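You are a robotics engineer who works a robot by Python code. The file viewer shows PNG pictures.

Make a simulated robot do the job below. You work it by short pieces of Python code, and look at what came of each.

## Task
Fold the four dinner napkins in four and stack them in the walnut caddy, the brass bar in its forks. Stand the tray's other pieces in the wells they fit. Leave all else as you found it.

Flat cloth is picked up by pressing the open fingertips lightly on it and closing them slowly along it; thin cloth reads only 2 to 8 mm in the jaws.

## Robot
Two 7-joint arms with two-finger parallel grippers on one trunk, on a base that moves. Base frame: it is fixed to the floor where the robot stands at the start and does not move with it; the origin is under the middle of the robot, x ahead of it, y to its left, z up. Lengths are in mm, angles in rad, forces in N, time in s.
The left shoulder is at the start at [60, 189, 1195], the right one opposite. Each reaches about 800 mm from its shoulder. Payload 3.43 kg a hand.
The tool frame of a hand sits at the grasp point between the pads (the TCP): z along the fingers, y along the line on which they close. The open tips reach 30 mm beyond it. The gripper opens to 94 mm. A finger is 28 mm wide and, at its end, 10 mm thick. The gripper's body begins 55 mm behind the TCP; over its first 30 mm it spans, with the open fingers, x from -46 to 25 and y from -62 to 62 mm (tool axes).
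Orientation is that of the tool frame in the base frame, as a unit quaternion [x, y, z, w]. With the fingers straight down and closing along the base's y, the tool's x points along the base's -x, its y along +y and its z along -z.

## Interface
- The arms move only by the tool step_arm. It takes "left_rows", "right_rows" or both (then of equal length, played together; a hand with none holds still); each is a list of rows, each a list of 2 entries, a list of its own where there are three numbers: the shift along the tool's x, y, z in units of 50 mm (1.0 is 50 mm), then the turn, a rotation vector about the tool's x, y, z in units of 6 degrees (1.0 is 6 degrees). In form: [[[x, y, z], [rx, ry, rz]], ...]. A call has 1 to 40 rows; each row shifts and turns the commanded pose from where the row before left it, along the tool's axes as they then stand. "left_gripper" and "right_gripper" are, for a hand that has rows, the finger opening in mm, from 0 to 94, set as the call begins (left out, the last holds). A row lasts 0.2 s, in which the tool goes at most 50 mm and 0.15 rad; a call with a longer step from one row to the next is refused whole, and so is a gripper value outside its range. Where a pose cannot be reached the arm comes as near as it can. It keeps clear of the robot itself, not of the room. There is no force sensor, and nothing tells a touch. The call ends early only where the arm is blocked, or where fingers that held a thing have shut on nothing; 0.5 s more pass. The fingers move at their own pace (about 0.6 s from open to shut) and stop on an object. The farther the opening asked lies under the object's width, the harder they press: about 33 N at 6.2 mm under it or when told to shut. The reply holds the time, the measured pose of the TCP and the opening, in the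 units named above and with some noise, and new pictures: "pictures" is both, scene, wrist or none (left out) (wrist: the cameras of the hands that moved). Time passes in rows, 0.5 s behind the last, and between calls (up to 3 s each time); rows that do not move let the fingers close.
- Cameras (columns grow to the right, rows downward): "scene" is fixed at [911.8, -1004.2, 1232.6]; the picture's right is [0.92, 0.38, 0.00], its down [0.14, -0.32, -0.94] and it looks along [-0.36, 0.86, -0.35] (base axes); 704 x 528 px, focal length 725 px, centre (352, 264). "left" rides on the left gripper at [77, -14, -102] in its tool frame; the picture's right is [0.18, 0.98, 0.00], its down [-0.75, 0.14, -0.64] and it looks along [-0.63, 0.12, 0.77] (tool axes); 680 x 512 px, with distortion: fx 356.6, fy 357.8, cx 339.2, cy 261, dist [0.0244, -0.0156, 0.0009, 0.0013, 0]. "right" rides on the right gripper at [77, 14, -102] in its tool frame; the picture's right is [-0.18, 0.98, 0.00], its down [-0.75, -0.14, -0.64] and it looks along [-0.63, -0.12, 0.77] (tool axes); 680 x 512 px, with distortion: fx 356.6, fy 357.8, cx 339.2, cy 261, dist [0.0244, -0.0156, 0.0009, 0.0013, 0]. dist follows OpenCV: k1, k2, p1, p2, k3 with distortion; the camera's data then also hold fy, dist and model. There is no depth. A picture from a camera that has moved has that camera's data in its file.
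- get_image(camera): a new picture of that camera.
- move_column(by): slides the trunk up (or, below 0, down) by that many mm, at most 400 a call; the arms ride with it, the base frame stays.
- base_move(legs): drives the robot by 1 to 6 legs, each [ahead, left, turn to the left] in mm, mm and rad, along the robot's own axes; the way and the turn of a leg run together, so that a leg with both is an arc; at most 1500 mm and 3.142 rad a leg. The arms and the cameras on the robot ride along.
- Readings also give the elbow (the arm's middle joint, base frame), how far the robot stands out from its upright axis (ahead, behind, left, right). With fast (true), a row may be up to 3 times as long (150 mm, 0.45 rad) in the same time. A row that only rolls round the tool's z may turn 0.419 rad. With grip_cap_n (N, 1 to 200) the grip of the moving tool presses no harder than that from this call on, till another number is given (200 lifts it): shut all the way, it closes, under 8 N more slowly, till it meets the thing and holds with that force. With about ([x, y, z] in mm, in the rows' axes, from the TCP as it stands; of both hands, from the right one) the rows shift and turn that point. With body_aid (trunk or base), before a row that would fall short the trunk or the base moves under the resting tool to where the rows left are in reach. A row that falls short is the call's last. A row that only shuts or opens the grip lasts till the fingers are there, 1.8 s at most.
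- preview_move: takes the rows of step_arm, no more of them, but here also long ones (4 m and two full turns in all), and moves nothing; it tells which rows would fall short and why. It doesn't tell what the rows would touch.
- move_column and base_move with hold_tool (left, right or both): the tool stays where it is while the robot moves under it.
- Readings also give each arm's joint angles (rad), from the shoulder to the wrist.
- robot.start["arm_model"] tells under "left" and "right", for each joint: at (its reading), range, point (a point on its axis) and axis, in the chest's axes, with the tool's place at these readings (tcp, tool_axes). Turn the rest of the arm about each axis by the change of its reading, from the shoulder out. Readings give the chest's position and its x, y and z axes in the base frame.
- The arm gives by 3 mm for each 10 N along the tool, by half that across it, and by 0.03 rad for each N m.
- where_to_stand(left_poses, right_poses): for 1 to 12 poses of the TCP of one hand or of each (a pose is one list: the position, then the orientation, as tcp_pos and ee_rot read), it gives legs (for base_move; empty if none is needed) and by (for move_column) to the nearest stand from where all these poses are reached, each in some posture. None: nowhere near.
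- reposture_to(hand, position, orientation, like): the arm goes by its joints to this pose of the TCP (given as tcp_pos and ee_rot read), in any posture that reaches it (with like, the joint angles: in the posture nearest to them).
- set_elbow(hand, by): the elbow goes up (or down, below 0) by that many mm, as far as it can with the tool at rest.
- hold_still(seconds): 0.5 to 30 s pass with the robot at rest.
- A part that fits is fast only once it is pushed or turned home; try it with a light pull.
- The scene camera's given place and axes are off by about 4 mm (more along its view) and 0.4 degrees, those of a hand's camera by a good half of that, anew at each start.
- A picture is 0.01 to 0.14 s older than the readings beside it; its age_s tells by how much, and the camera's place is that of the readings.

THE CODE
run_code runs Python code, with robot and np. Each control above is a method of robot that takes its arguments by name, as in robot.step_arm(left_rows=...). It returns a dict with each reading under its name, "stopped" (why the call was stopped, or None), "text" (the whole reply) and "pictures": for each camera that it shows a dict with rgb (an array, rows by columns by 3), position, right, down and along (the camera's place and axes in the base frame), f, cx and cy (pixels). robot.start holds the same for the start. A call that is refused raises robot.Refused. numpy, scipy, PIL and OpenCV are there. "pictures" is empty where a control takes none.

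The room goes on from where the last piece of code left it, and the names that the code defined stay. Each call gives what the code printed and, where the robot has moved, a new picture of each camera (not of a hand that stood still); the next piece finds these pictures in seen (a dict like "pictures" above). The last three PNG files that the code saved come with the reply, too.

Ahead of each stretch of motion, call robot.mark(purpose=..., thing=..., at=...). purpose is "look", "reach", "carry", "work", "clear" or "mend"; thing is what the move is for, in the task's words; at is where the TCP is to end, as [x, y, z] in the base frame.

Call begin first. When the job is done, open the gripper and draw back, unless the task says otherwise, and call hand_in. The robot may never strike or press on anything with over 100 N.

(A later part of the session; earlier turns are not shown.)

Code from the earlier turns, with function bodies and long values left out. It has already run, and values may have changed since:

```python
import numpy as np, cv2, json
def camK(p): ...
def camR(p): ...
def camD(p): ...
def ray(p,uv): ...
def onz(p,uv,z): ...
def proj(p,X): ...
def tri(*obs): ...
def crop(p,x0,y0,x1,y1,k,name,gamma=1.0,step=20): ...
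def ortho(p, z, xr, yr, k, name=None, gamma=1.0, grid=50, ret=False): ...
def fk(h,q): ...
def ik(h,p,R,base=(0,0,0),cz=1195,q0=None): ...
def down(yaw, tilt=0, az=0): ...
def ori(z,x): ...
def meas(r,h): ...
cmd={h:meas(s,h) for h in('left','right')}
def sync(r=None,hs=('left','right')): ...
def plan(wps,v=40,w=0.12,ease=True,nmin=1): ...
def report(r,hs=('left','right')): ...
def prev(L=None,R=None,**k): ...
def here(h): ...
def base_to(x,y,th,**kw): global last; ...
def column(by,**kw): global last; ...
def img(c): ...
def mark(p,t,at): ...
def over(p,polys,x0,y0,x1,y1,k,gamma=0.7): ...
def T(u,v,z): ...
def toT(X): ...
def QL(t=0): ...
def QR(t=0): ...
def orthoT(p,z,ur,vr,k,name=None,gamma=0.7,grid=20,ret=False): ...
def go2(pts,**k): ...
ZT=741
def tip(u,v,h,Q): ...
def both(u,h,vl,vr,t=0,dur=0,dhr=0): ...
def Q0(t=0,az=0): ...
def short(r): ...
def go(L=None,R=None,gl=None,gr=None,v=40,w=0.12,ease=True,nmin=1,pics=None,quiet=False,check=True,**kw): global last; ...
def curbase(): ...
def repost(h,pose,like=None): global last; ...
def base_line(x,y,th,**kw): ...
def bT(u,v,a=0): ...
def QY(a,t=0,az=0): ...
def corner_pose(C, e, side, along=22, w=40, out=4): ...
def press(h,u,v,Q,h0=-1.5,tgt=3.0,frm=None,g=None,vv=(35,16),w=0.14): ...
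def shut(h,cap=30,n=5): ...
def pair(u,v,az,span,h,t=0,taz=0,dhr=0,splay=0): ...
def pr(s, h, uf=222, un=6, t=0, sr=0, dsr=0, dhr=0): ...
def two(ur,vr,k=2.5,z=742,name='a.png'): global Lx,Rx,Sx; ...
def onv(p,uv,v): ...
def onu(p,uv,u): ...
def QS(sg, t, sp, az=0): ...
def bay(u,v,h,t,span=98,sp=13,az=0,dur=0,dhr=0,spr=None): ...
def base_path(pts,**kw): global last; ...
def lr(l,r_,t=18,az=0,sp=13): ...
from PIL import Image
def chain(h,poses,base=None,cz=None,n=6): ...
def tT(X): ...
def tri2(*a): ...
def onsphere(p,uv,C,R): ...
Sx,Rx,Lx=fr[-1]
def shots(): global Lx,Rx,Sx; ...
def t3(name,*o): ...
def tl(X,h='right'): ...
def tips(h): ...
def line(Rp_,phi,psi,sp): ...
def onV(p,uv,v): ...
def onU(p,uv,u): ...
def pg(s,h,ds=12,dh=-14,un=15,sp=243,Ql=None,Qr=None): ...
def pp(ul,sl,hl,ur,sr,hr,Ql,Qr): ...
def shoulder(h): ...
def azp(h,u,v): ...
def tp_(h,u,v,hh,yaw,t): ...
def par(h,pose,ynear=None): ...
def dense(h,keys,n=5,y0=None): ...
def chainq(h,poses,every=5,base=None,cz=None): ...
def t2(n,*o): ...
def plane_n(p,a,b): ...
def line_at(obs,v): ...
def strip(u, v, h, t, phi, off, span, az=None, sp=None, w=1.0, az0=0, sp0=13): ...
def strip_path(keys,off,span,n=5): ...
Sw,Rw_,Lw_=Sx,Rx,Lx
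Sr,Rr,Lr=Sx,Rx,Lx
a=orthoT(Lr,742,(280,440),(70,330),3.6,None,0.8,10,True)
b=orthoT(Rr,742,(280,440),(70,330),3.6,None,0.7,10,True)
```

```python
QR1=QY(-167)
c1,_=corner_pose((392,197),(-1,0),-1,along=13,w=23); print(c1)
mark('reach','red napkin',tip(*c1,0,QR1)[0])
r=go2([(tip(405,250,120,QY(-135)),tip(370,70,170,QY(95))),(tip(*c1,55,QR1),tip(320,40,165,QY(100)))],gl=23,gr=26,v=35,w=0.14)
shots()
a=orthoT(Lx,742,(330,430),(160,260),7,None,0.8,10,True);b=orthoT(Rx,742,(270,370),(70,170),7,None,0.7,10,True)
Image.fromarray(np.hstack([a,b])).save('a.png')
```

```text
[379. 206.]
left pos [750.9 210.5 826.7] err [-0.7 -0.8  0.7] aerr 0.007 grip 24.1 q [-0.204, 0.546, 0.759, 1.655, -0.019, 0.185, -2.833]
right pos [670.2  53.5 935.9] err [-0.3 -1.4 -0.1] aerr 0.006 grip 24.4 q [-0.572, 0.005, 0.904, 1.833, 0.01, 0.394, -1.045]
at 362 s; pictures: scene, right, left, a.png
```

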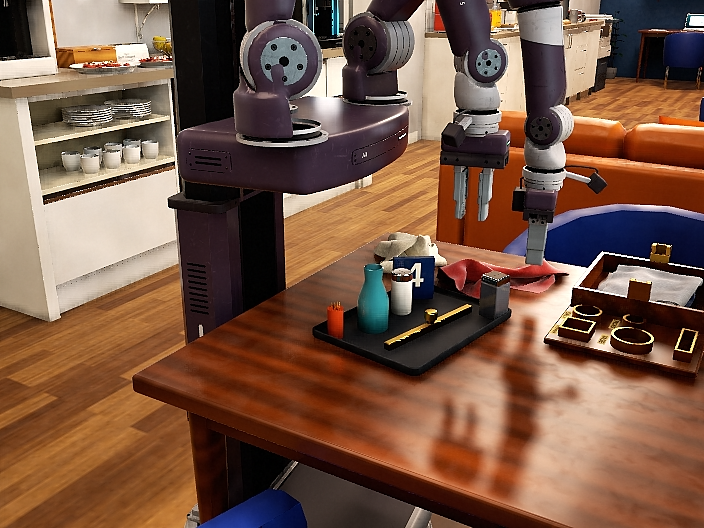

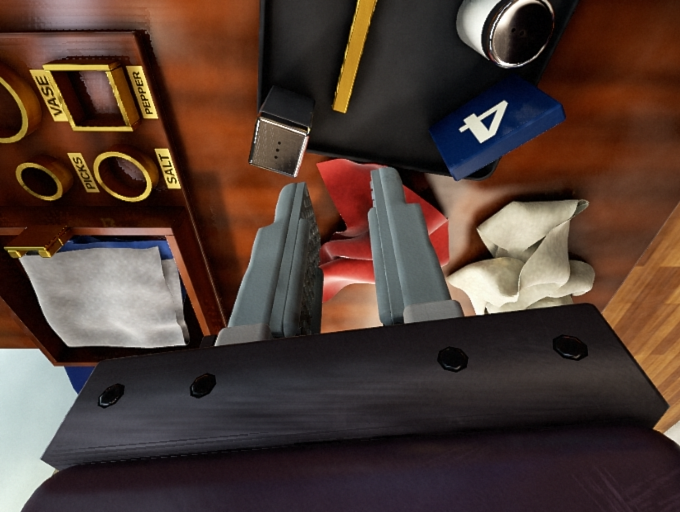

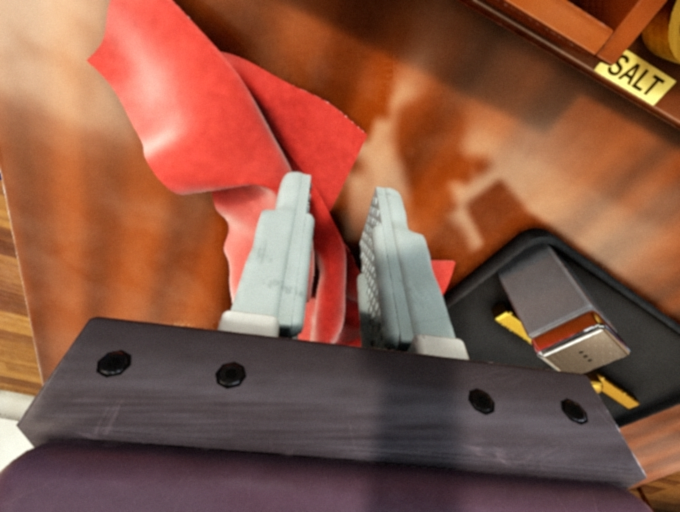

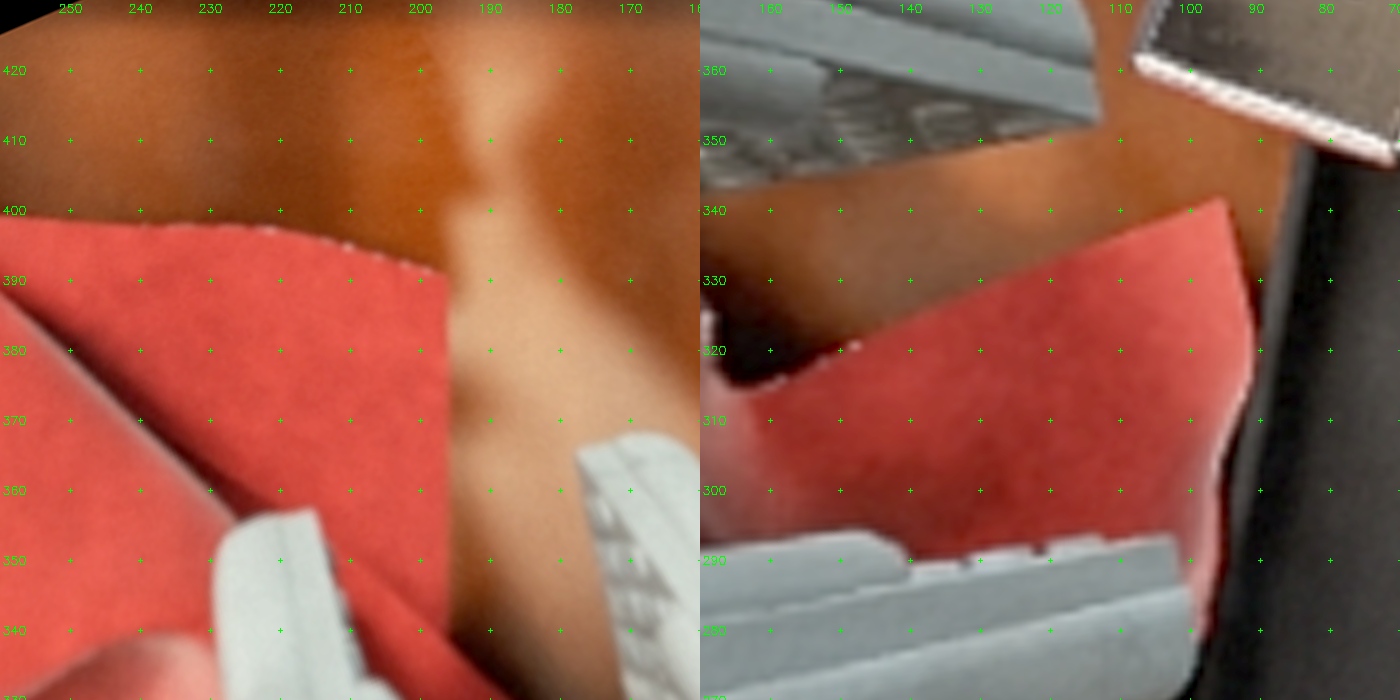

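```python
mark('reach','red napkin',tip(381,204,0,QR1)[0])
r=go(L=[tip(381,204,25,QR1),tip(381,204,-1.8,QR1)],v=[30,16])
if r['left_tcp_pos'][2]-cmd['left'][0][2]<2.4: r=go(L=[tip(381,204,-3.5,QR1)])
r=shut('left',20,5)
shots(); crop(Lx,220,60,480,300,4,'a.png',0.8,20)
```

```text
left pos [753.4 207.8 773. ] err [ 0.1 -1.3  3.8] aerr 0.009 grip 24.4 q [-0.211, 0.728, 0.778, 1.52, -0.044, 0.122, -2.801]
left pos [753.8 208.4 773.2] err [ 0.5 -0.7  4. ] aerr 0.004 grip 1.5 q [-0.208, 0.728, 0.771, 1.529, -0.023, 0.113, -2.824]
at 365 s; pictures: scene, left, a.png
```

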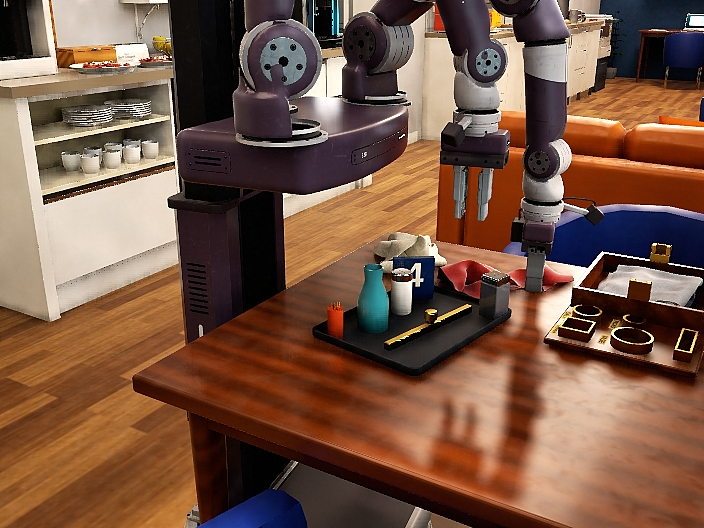

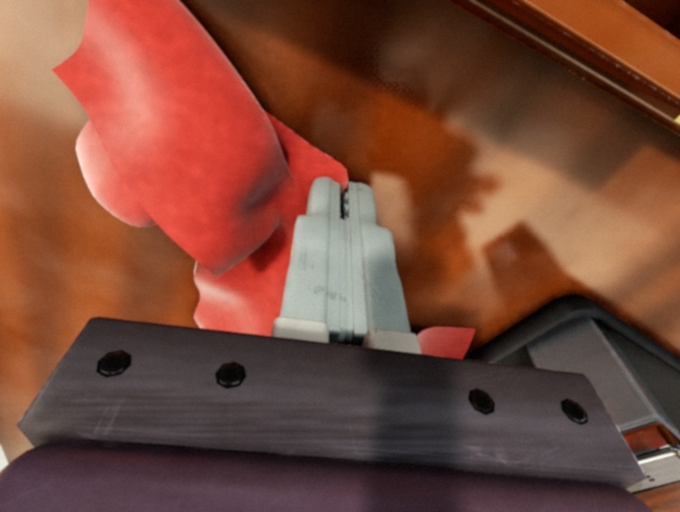

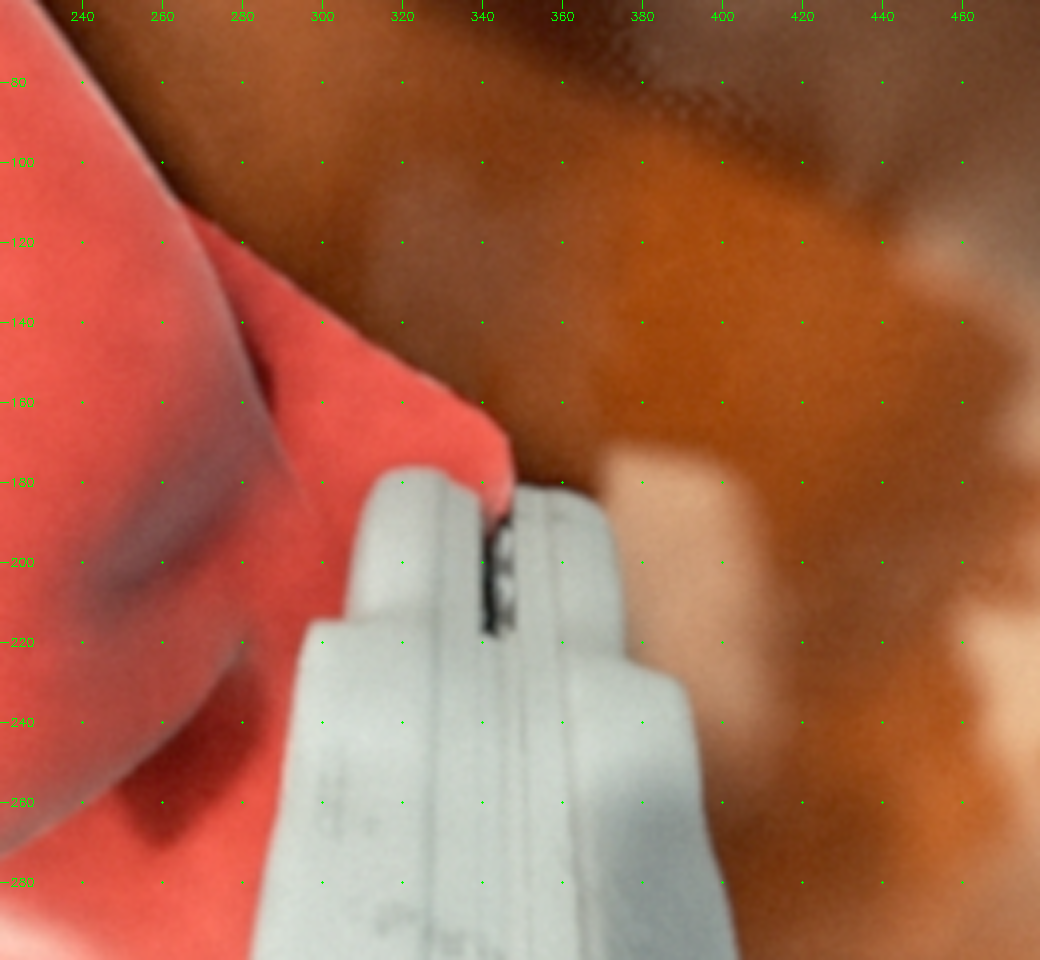

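```python
QR2=QY(104)
mark('reach','red napkin',tip(324,113,0,QR2)[0])
r=go2([(tip(392,210,25,QR1),tip(321,55,150,QY(101))),(tip(428,252,62,QY(-162)),tip(322,98,70,QR2))],v=25,w=0.14)
shots()
a=orthoT(Lx,742,(280,460),(70,330),3.5,None,0.8,10,True);b=orthoT(Rx,742,(280,460),(70,330),3.5,None,0.7,10,True)
Image.fromarray(np.hstack([a,b])).save('a.png'); crop(Sx,420,190,640,330,6,'b.png',0.8,10)
```

```text
left pos [806.  250.  833.7] err [-0.4 -0.2  0.7] aerr 0.002 grip 1.5 q [-0.07, 0.639, 0.661, 1.518, -0.005, 0.323, -2.892]
right pos [679.9 110.8 841.1] err [-0.5 -1.3  0.1] aerr 0.008 grip 24.4 q [-0.702, 0.386, 0.953, 1.534, 0.017, 0.272, -0.997]
at 367 s; pictures: scene, right, left, a.png, b.png
```

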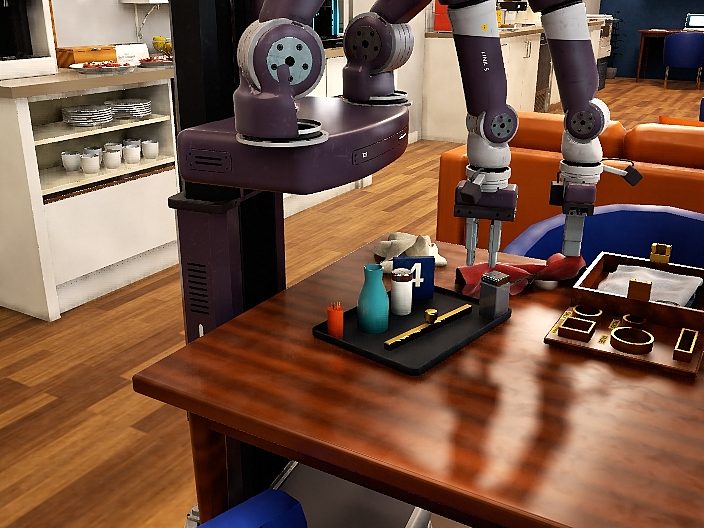

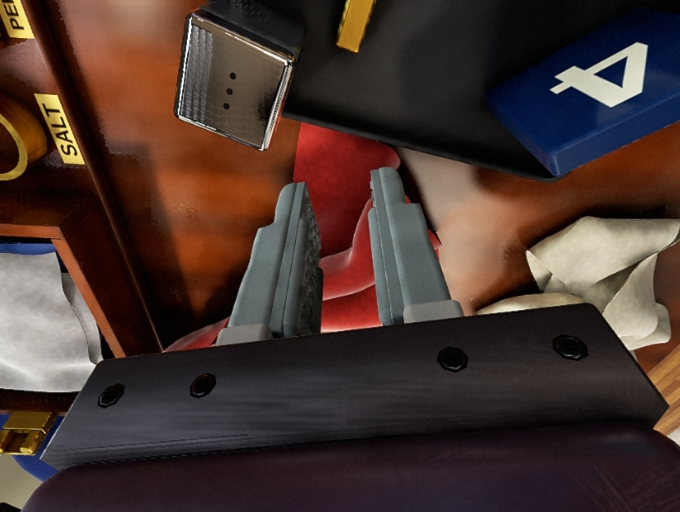

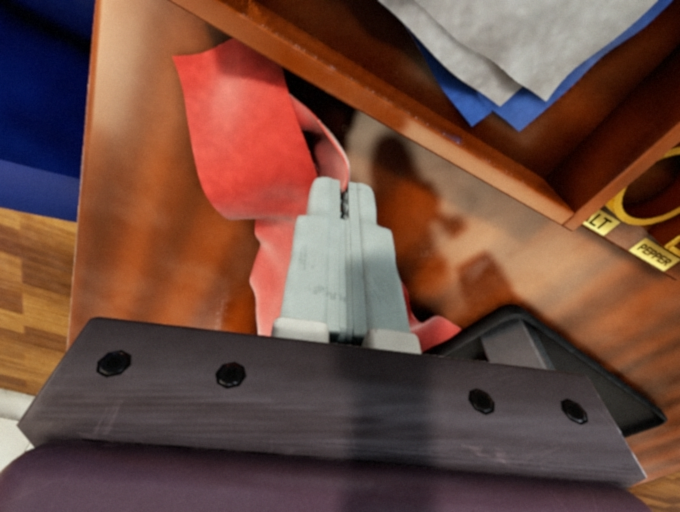

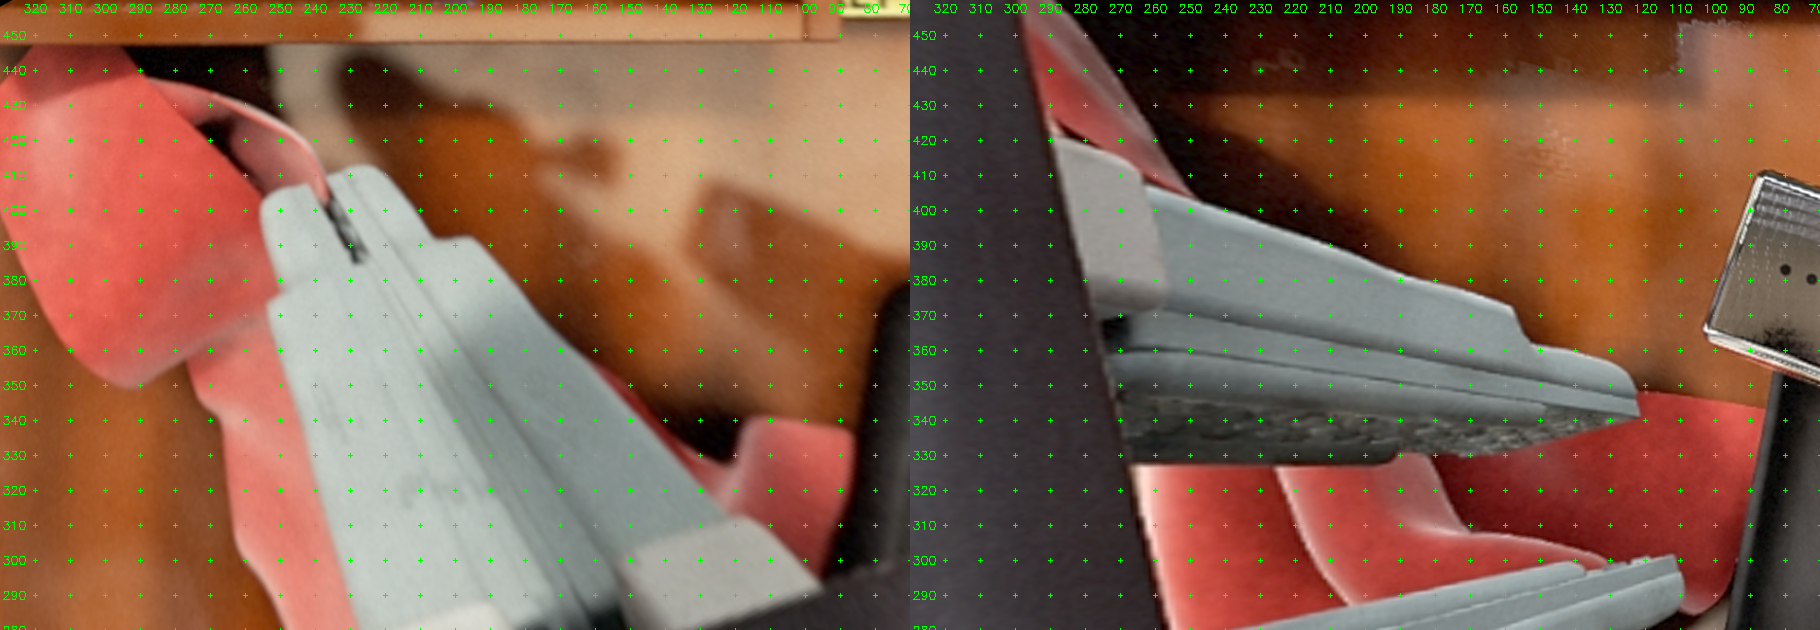

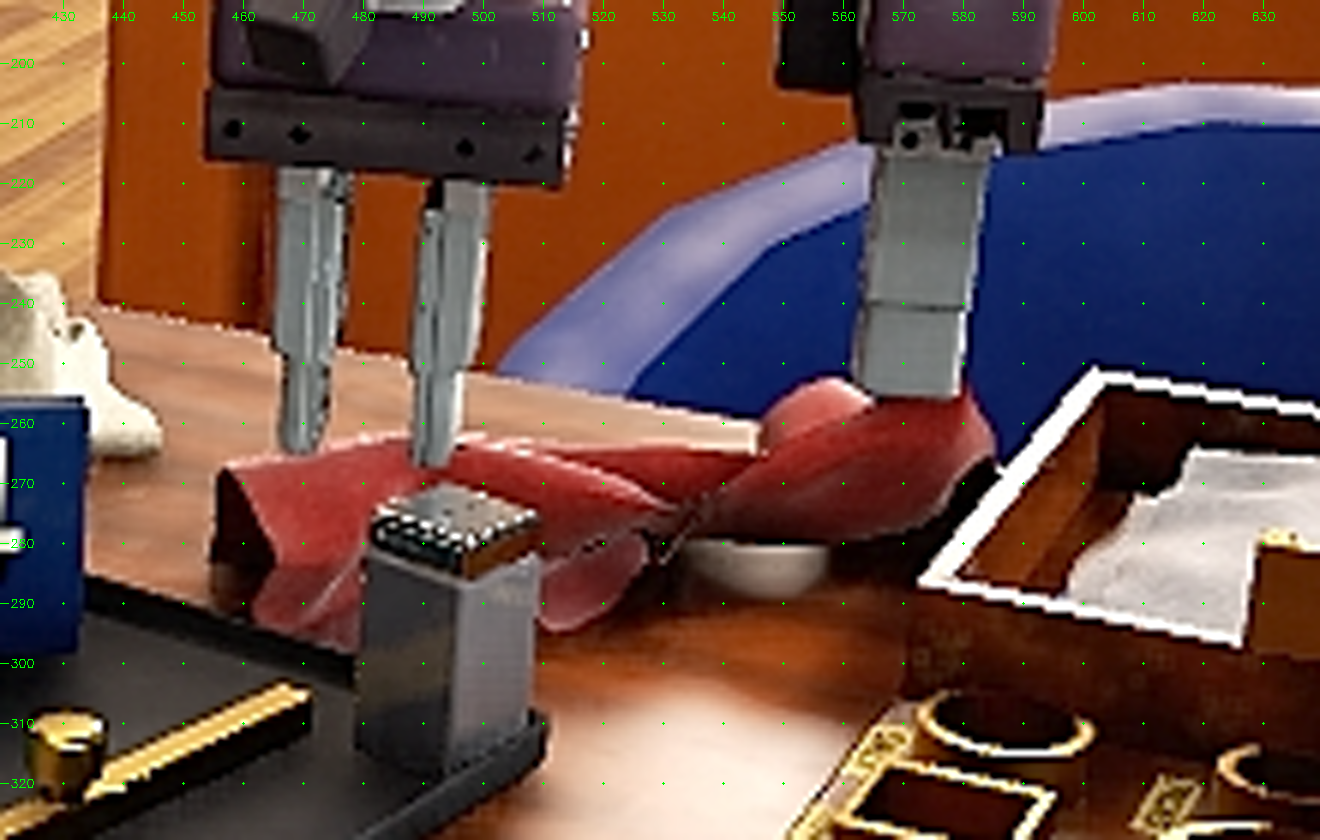

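```python
crop(Rx,260,90,460,300,5,'b.png',0.6,10)
print([tT(onz(Rx,uv,742)) for uv in[(301,122),(298,145),(296,165),(294,181)]])
print([tT(onz(Lx,uv,742)) for uv in[(461,328),(447,320),(436,317)]])
t2('R2',(Rx,(301,122)),(Lx,(461,328)))
```

```text
[array([343.1,  85.9,   1. ]), array([344.8,  98.9,   1. ]), array([346.2, 111.2,   1. ]), array([347.5, 121.7,   1. ])]
[array([337.2,  87.7,   1. ]), array([339.5, 104.5,   1. ]), array([338.1, 114.6,   1. ])]
R2 [340.6  87.3   1.8] [2.9, 2.9]
at 367 s; pictures: b.png
```

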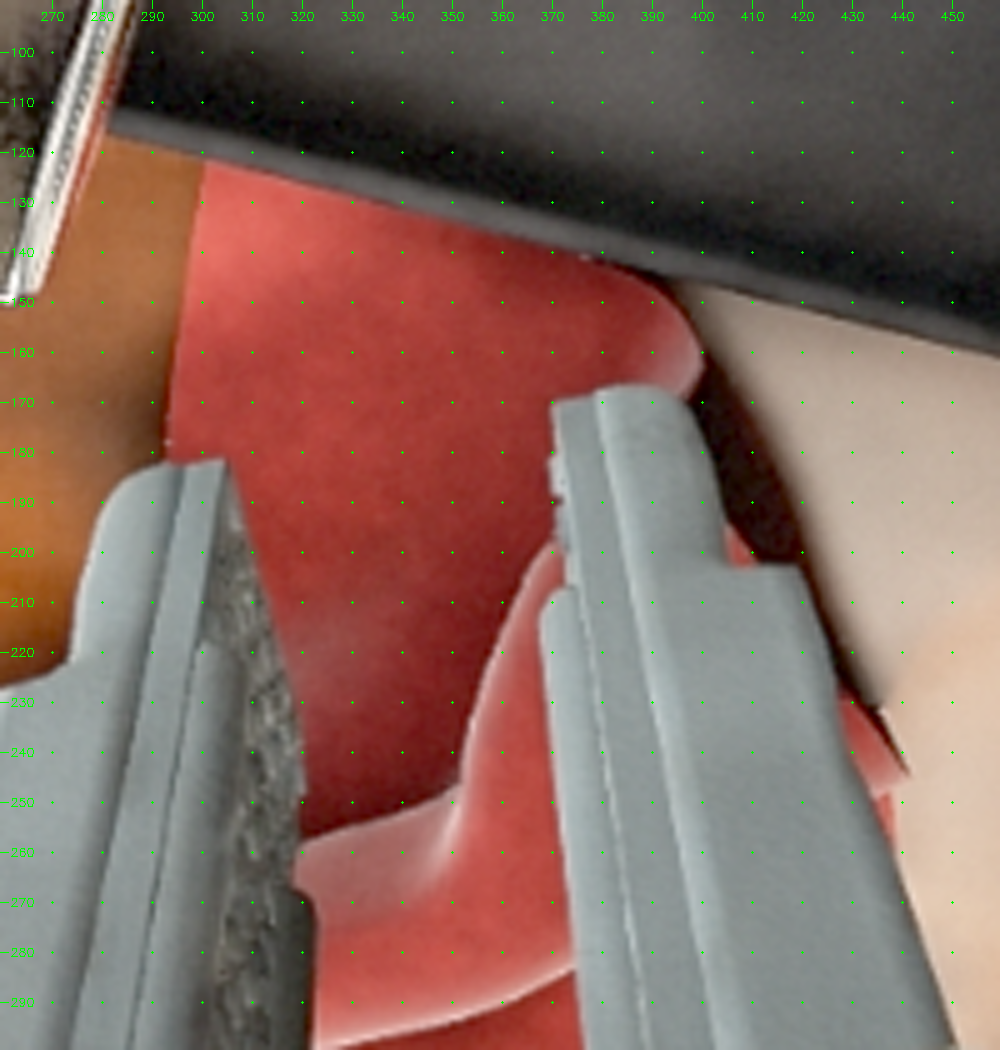

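```python
QR2=QY(88)
mark('reach','red napkin',tip(337,107,0,QR2)[0])
r=go(R=[tip(337,108,30,QR2),tip(337,107,-2.2,QR2)],v=[30,16],gr=28)
if r['right_tcp_pos'][2]-cmd['right'][0][2]<2.6: r=go(R=[tip(337,107,-4,QR2)])
r=shut('right',20,5)
shots(); crop(Rx,220,60,480,300,4,'a.png',0.7,20)
```

```text
right pos [696.1 118.9 771.7] err [-0.4 -0.1  2.9] aerr 0.007 grip 28.1 q [-0.691, 0.658, 0.942, 1.33, 0.01, 0.209, -0.724]
right pos [696.6 118.9 771.7] err [ 0.1 -0.1  2.9] aerr 0.003 grip 1.9 q [-0.689, 0.658, 0.941, 1.33, 0.012, 0.211, -0.724]
at 371 s; pictures: scene, right, a.png
```

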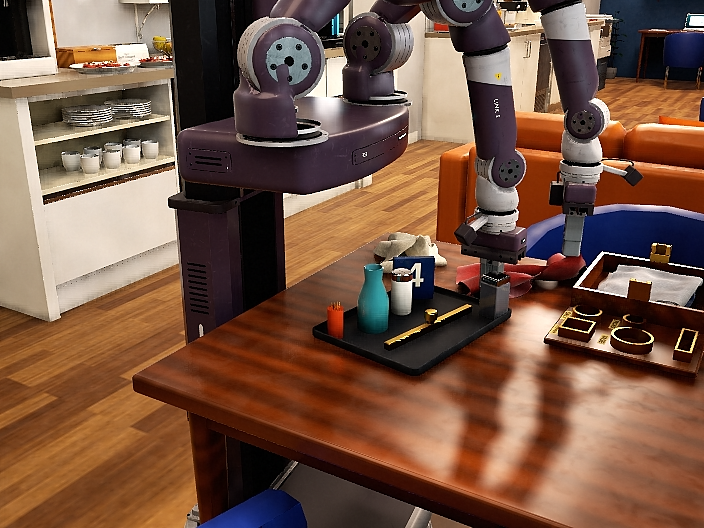

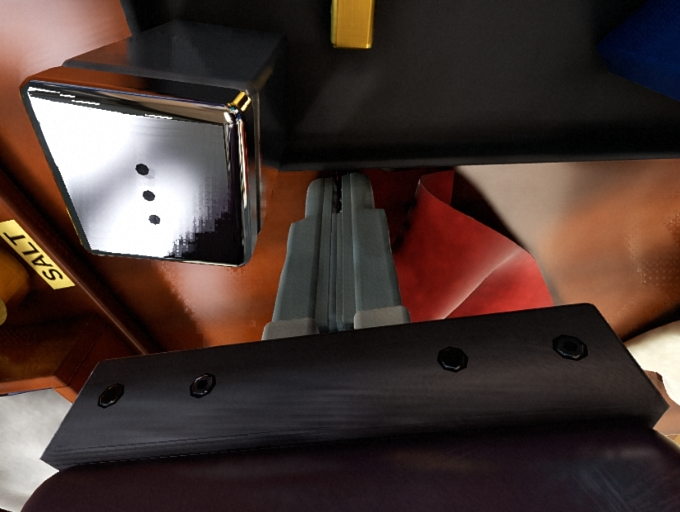

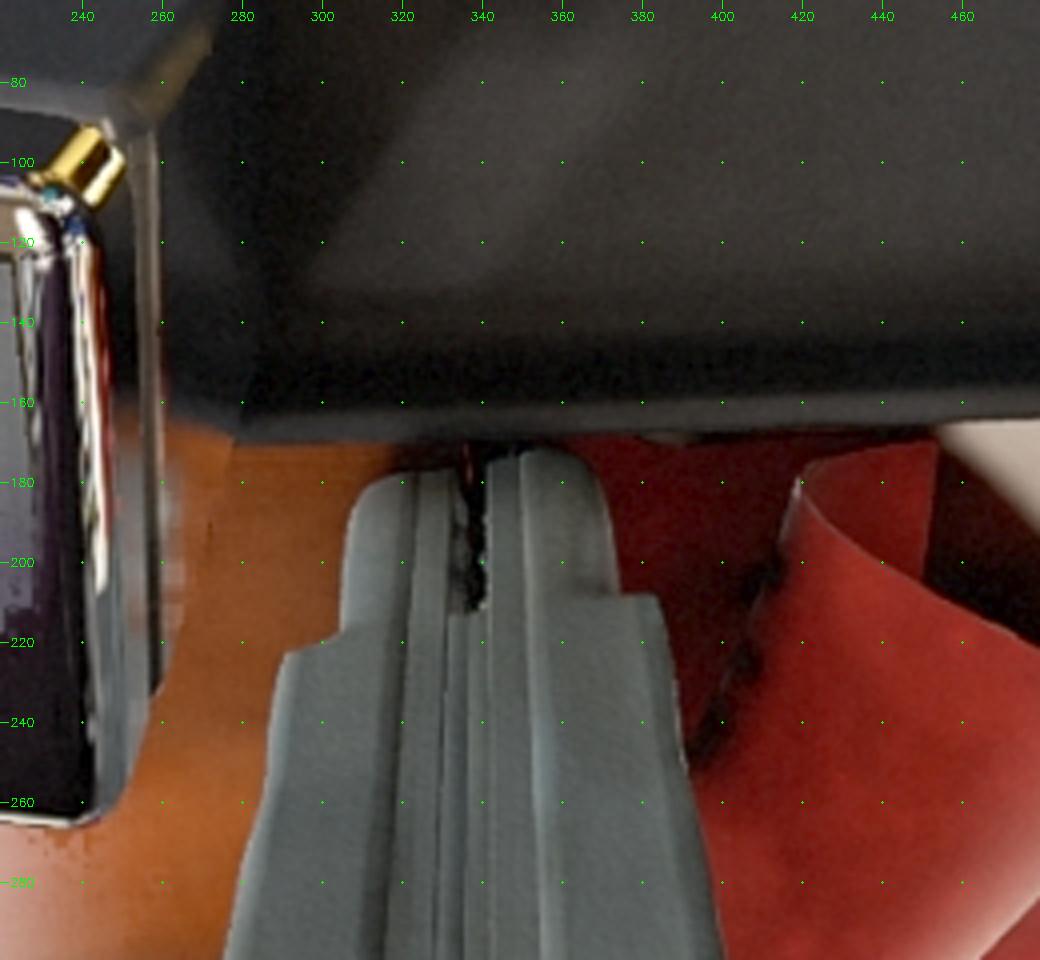

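```python
Lw=dense('left',[(432,275,110,-155,3,0),(455,300,230,-140,12,0),(490,300,345,-132,27,0),(545,258,388,-127,36,0)],y0=-162)
Rw=dense('right',[(340,125,75,80,1,0),(345,130,210,65,8,0),(365,120,340,56,17,0),(407,75,388,53,22,0)],y0=88)
chainq('left',Lw);chainq('right',Rw)
print([round(np.linalg.norm((a[0]+a[1].apply([0,0,30]))-(b[0]+b[1].apply([0,0,30])))) for a,b in zip(Lw,Rw)])
mark('carry','red napkin',T(140,-410,ZT+200))
r=go(L=Lw,R=Rw,v=32,w=0.12)
shots(); crop(Sx,420,0,704,330,3.5,'a.png',0.8,20)
```

```text
left 4 0.0 [-0.02, 0.51, 0.64, 1.59, -0.0, 0.35, -2.82]
left 9 0.0 [0.04, 0.23, 0.55, 1.71, -0.0, 0.45, -2.61]
left 14 0.0 [0.02, 0.02, 0.46, 1.75, -0.0, 0.45, -2.46]
left 19 0.0 [-0.08, 0.06, 0.42, 1.65, -0.0, 0.39, -2.27]
right 4 0.0 [-0.71, 0.46, 0.89, 1.44, 0.0, 0.34, -0.56]
right 9 0.0 [-0.7, 0.06, 0.8, 1.66, 0.0, 0.48, -0.3]
right 14 0.0 [-0.65, -0.21, 0.66, 1.74, 0.0, 0.66, -0.2]
right 19 0.0 [-0.48, -0.28, 0.59, 1.75, 0.0, 0.7, -0.31]
[180, 179, 178, 178, 179, 183, 188, 195, 200, 203, 206, 208, 211, 215, 219, 223, 225, 227, 228, 229]
left pos [ 905.   241.  1153.1] err [-0.6 -0.5 -0.2] aerr 0.005 grip 1.5 q [-0.075, 0.016, 0.483, 1.639, -0.007, 0.377, -2.272]
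right pos [ 751.2   71.6 1156.2] err [-0.3 -0.9 -0.6] aerr 0.007 grip 1.9 q [-0.496, -0.253, 0.527, 1.817, -0.003, 0.67, -0.291]
at 376 s; pictures: scene, right, left, a.png
```

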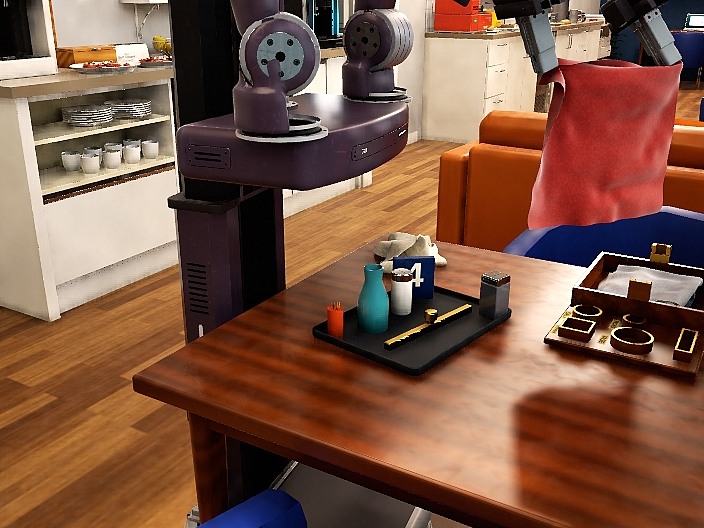

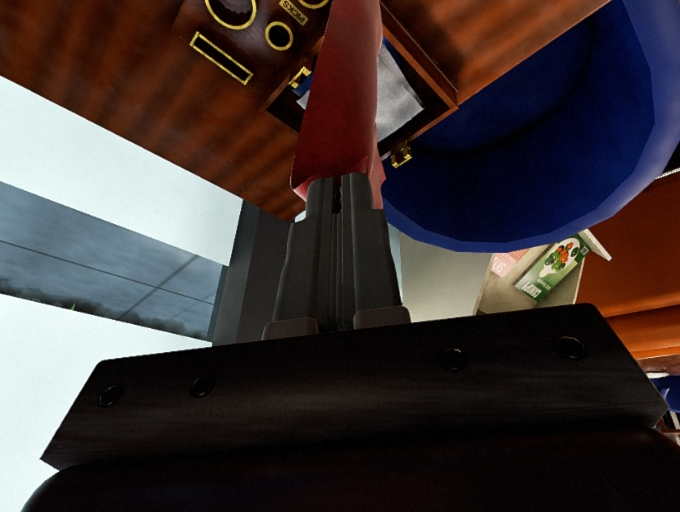

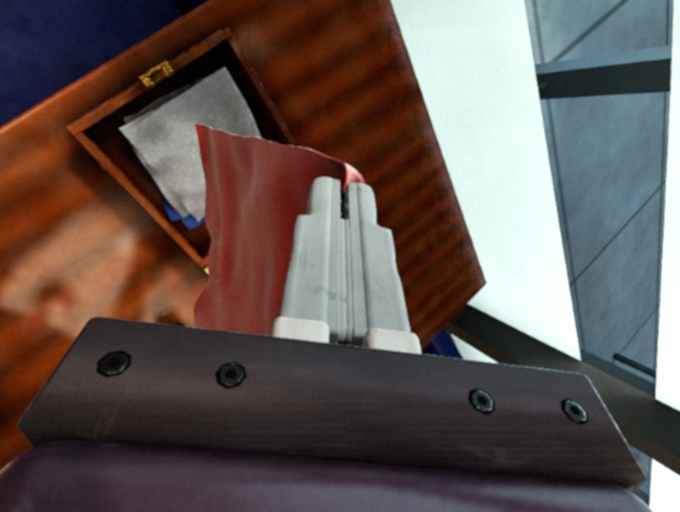

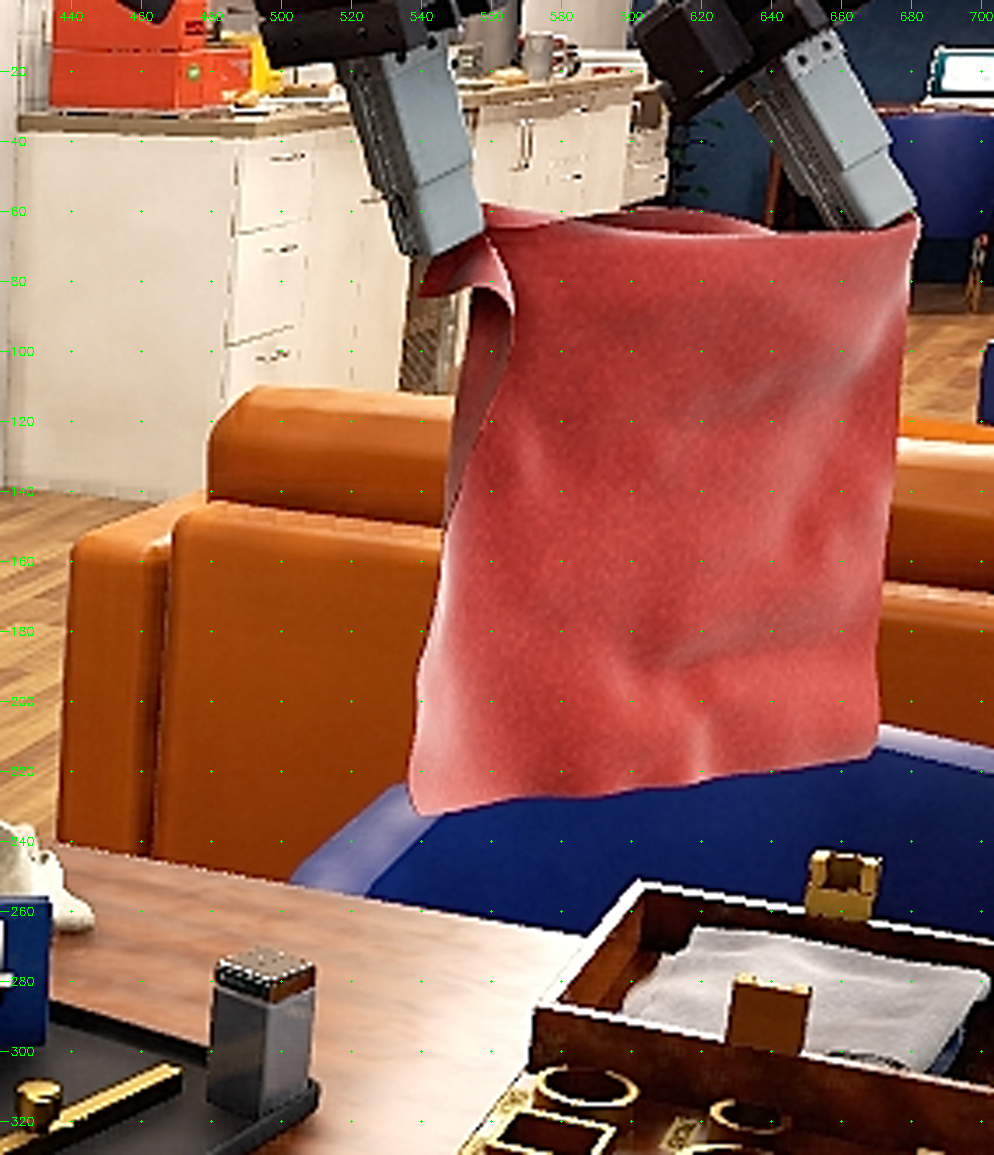

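```python
mark('carry','red napkin',T(80,-347,ZT+415))
base_path([bT(-150,22,-12),bT(-300,-52,-45)])
print(tips('left'),tips('right'))
```

```text
base [-296.2  -54. ] -44.6 None L [ 190.3 -323.  1153.9] R [ -38.5 -335.2 1156.2]
[ 201.9 -336.3  388.6] [ -27.7 -338.4  387.4]
at 379 s; pictures: scene, right, left
```

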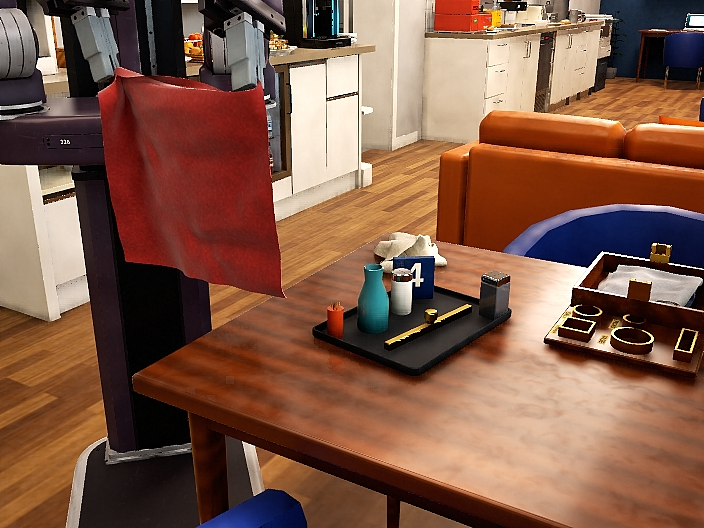

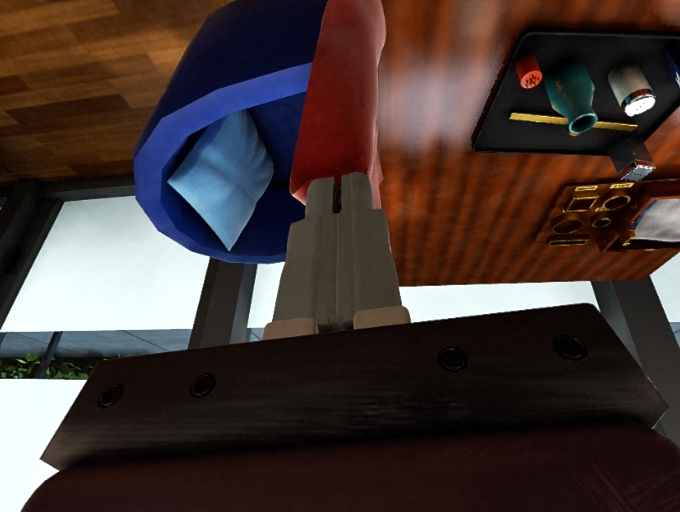

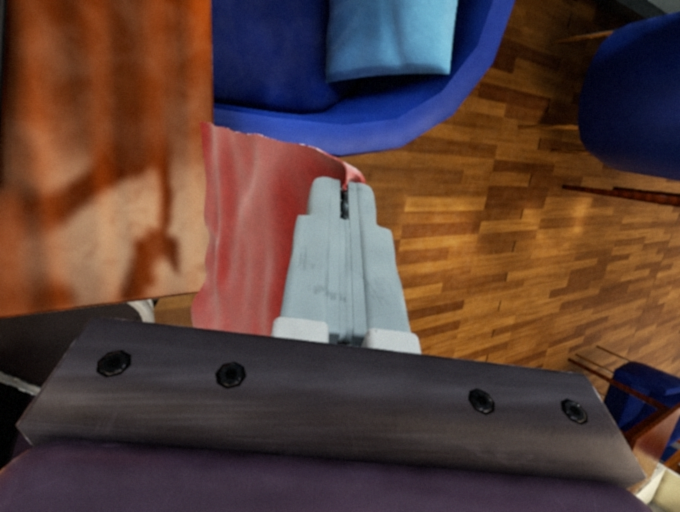

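```python
shots()
crop(Sx,20,20,340,360,3.5,'a.png',0.8,20)
Image.fromarray(np.hstack([Lx['rgb'],Rx['rgb']])).save('b.png')
```

```text
at 381 s; pictures: a.png, b.png
```

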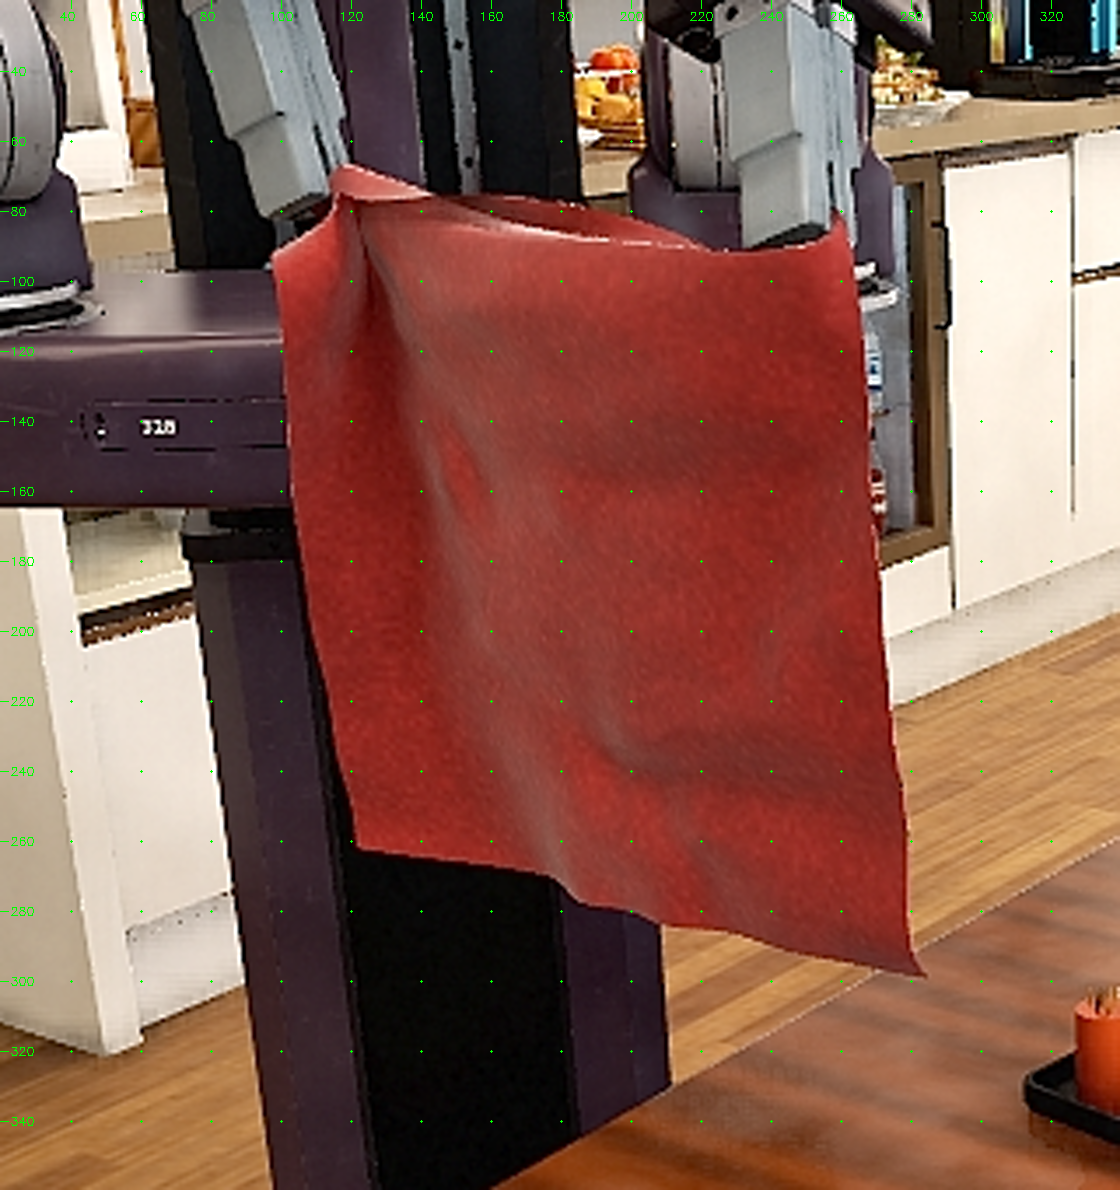

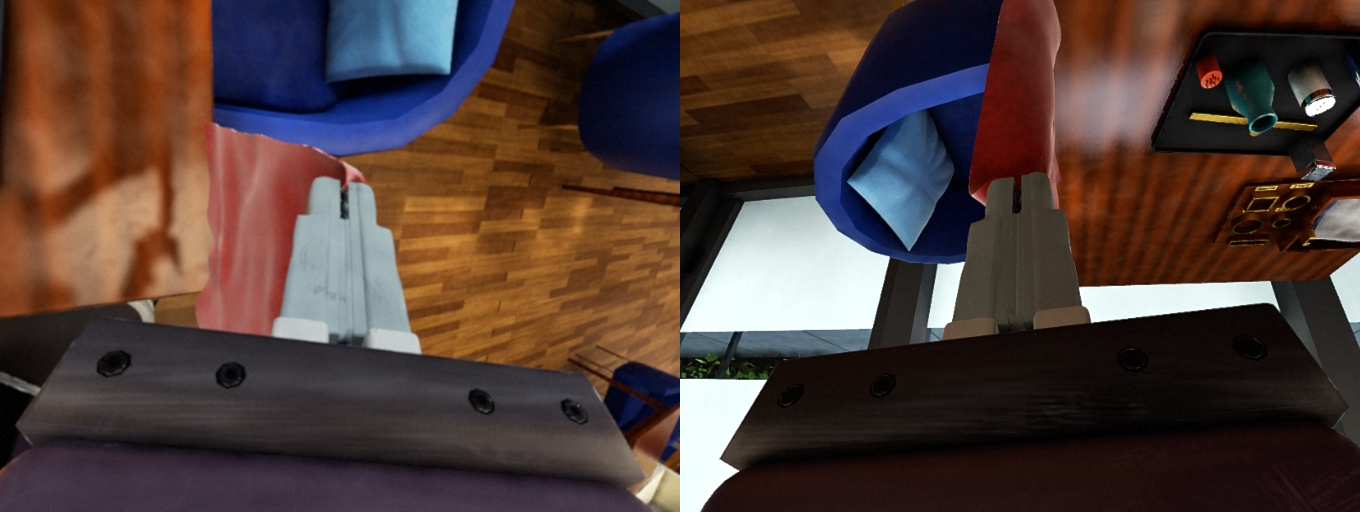

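```python
t2('far bottom',(Sx,(285,298)),(Lx,(205,123)))
for uv in[(122,262),(97,94),(114,77),(118,67),(259,80),(178,270)]: print(uv,[tT(onV(Sx,uv,v)) for v in(-320,-340,-360)])
crop(Sx,80,50,160,130,10,'a.png',0.7,10);crop(Sx,200,50,280,130,10,'b.png',0.7,10)
crop(Rx,260,0,420,240,4,'c.png',0.5,20)
```

```text
far bottom [ 233.6 -329.7  148.9] [2.5, 2.5]
(122, 262) [array([ -55.6, -320. ,  137.1]), array([ -32.5, -340. ,  147.9]), array([  -9.4, -360. ,  158.7])]
(97, 94) [array([ -65. , -320. ,  367.2]), array([ -41.6, -340. ,  371. ]), array([ -18.1, -360. ,  374.8])]
(114, 77) [array([ -30. , -320. ,  390.5]), array([  -7.7, -340. ,  393.6]), array([  14.7, -360. ,  396.7])]
(118, 67) [array([ -20.9, -320. ,  403.2]), array([   1.2, -340. ,  405.9]), array([  23.3, -360. ,  408.6])]
(259, 80) [array([ 198.4, -320. ,  399.8]), array([ 213.8, -340. ,  402.6]), array([ 229.2, -360. ,  405.4])]
(178, 270) [array([  50.1, -320. ,  145.7]), array([  70. , -340. ,  156.3]), array([  89.9, -360. ,  166.8])]
at 381 s; pictures: a.png, b.png, c.png
```

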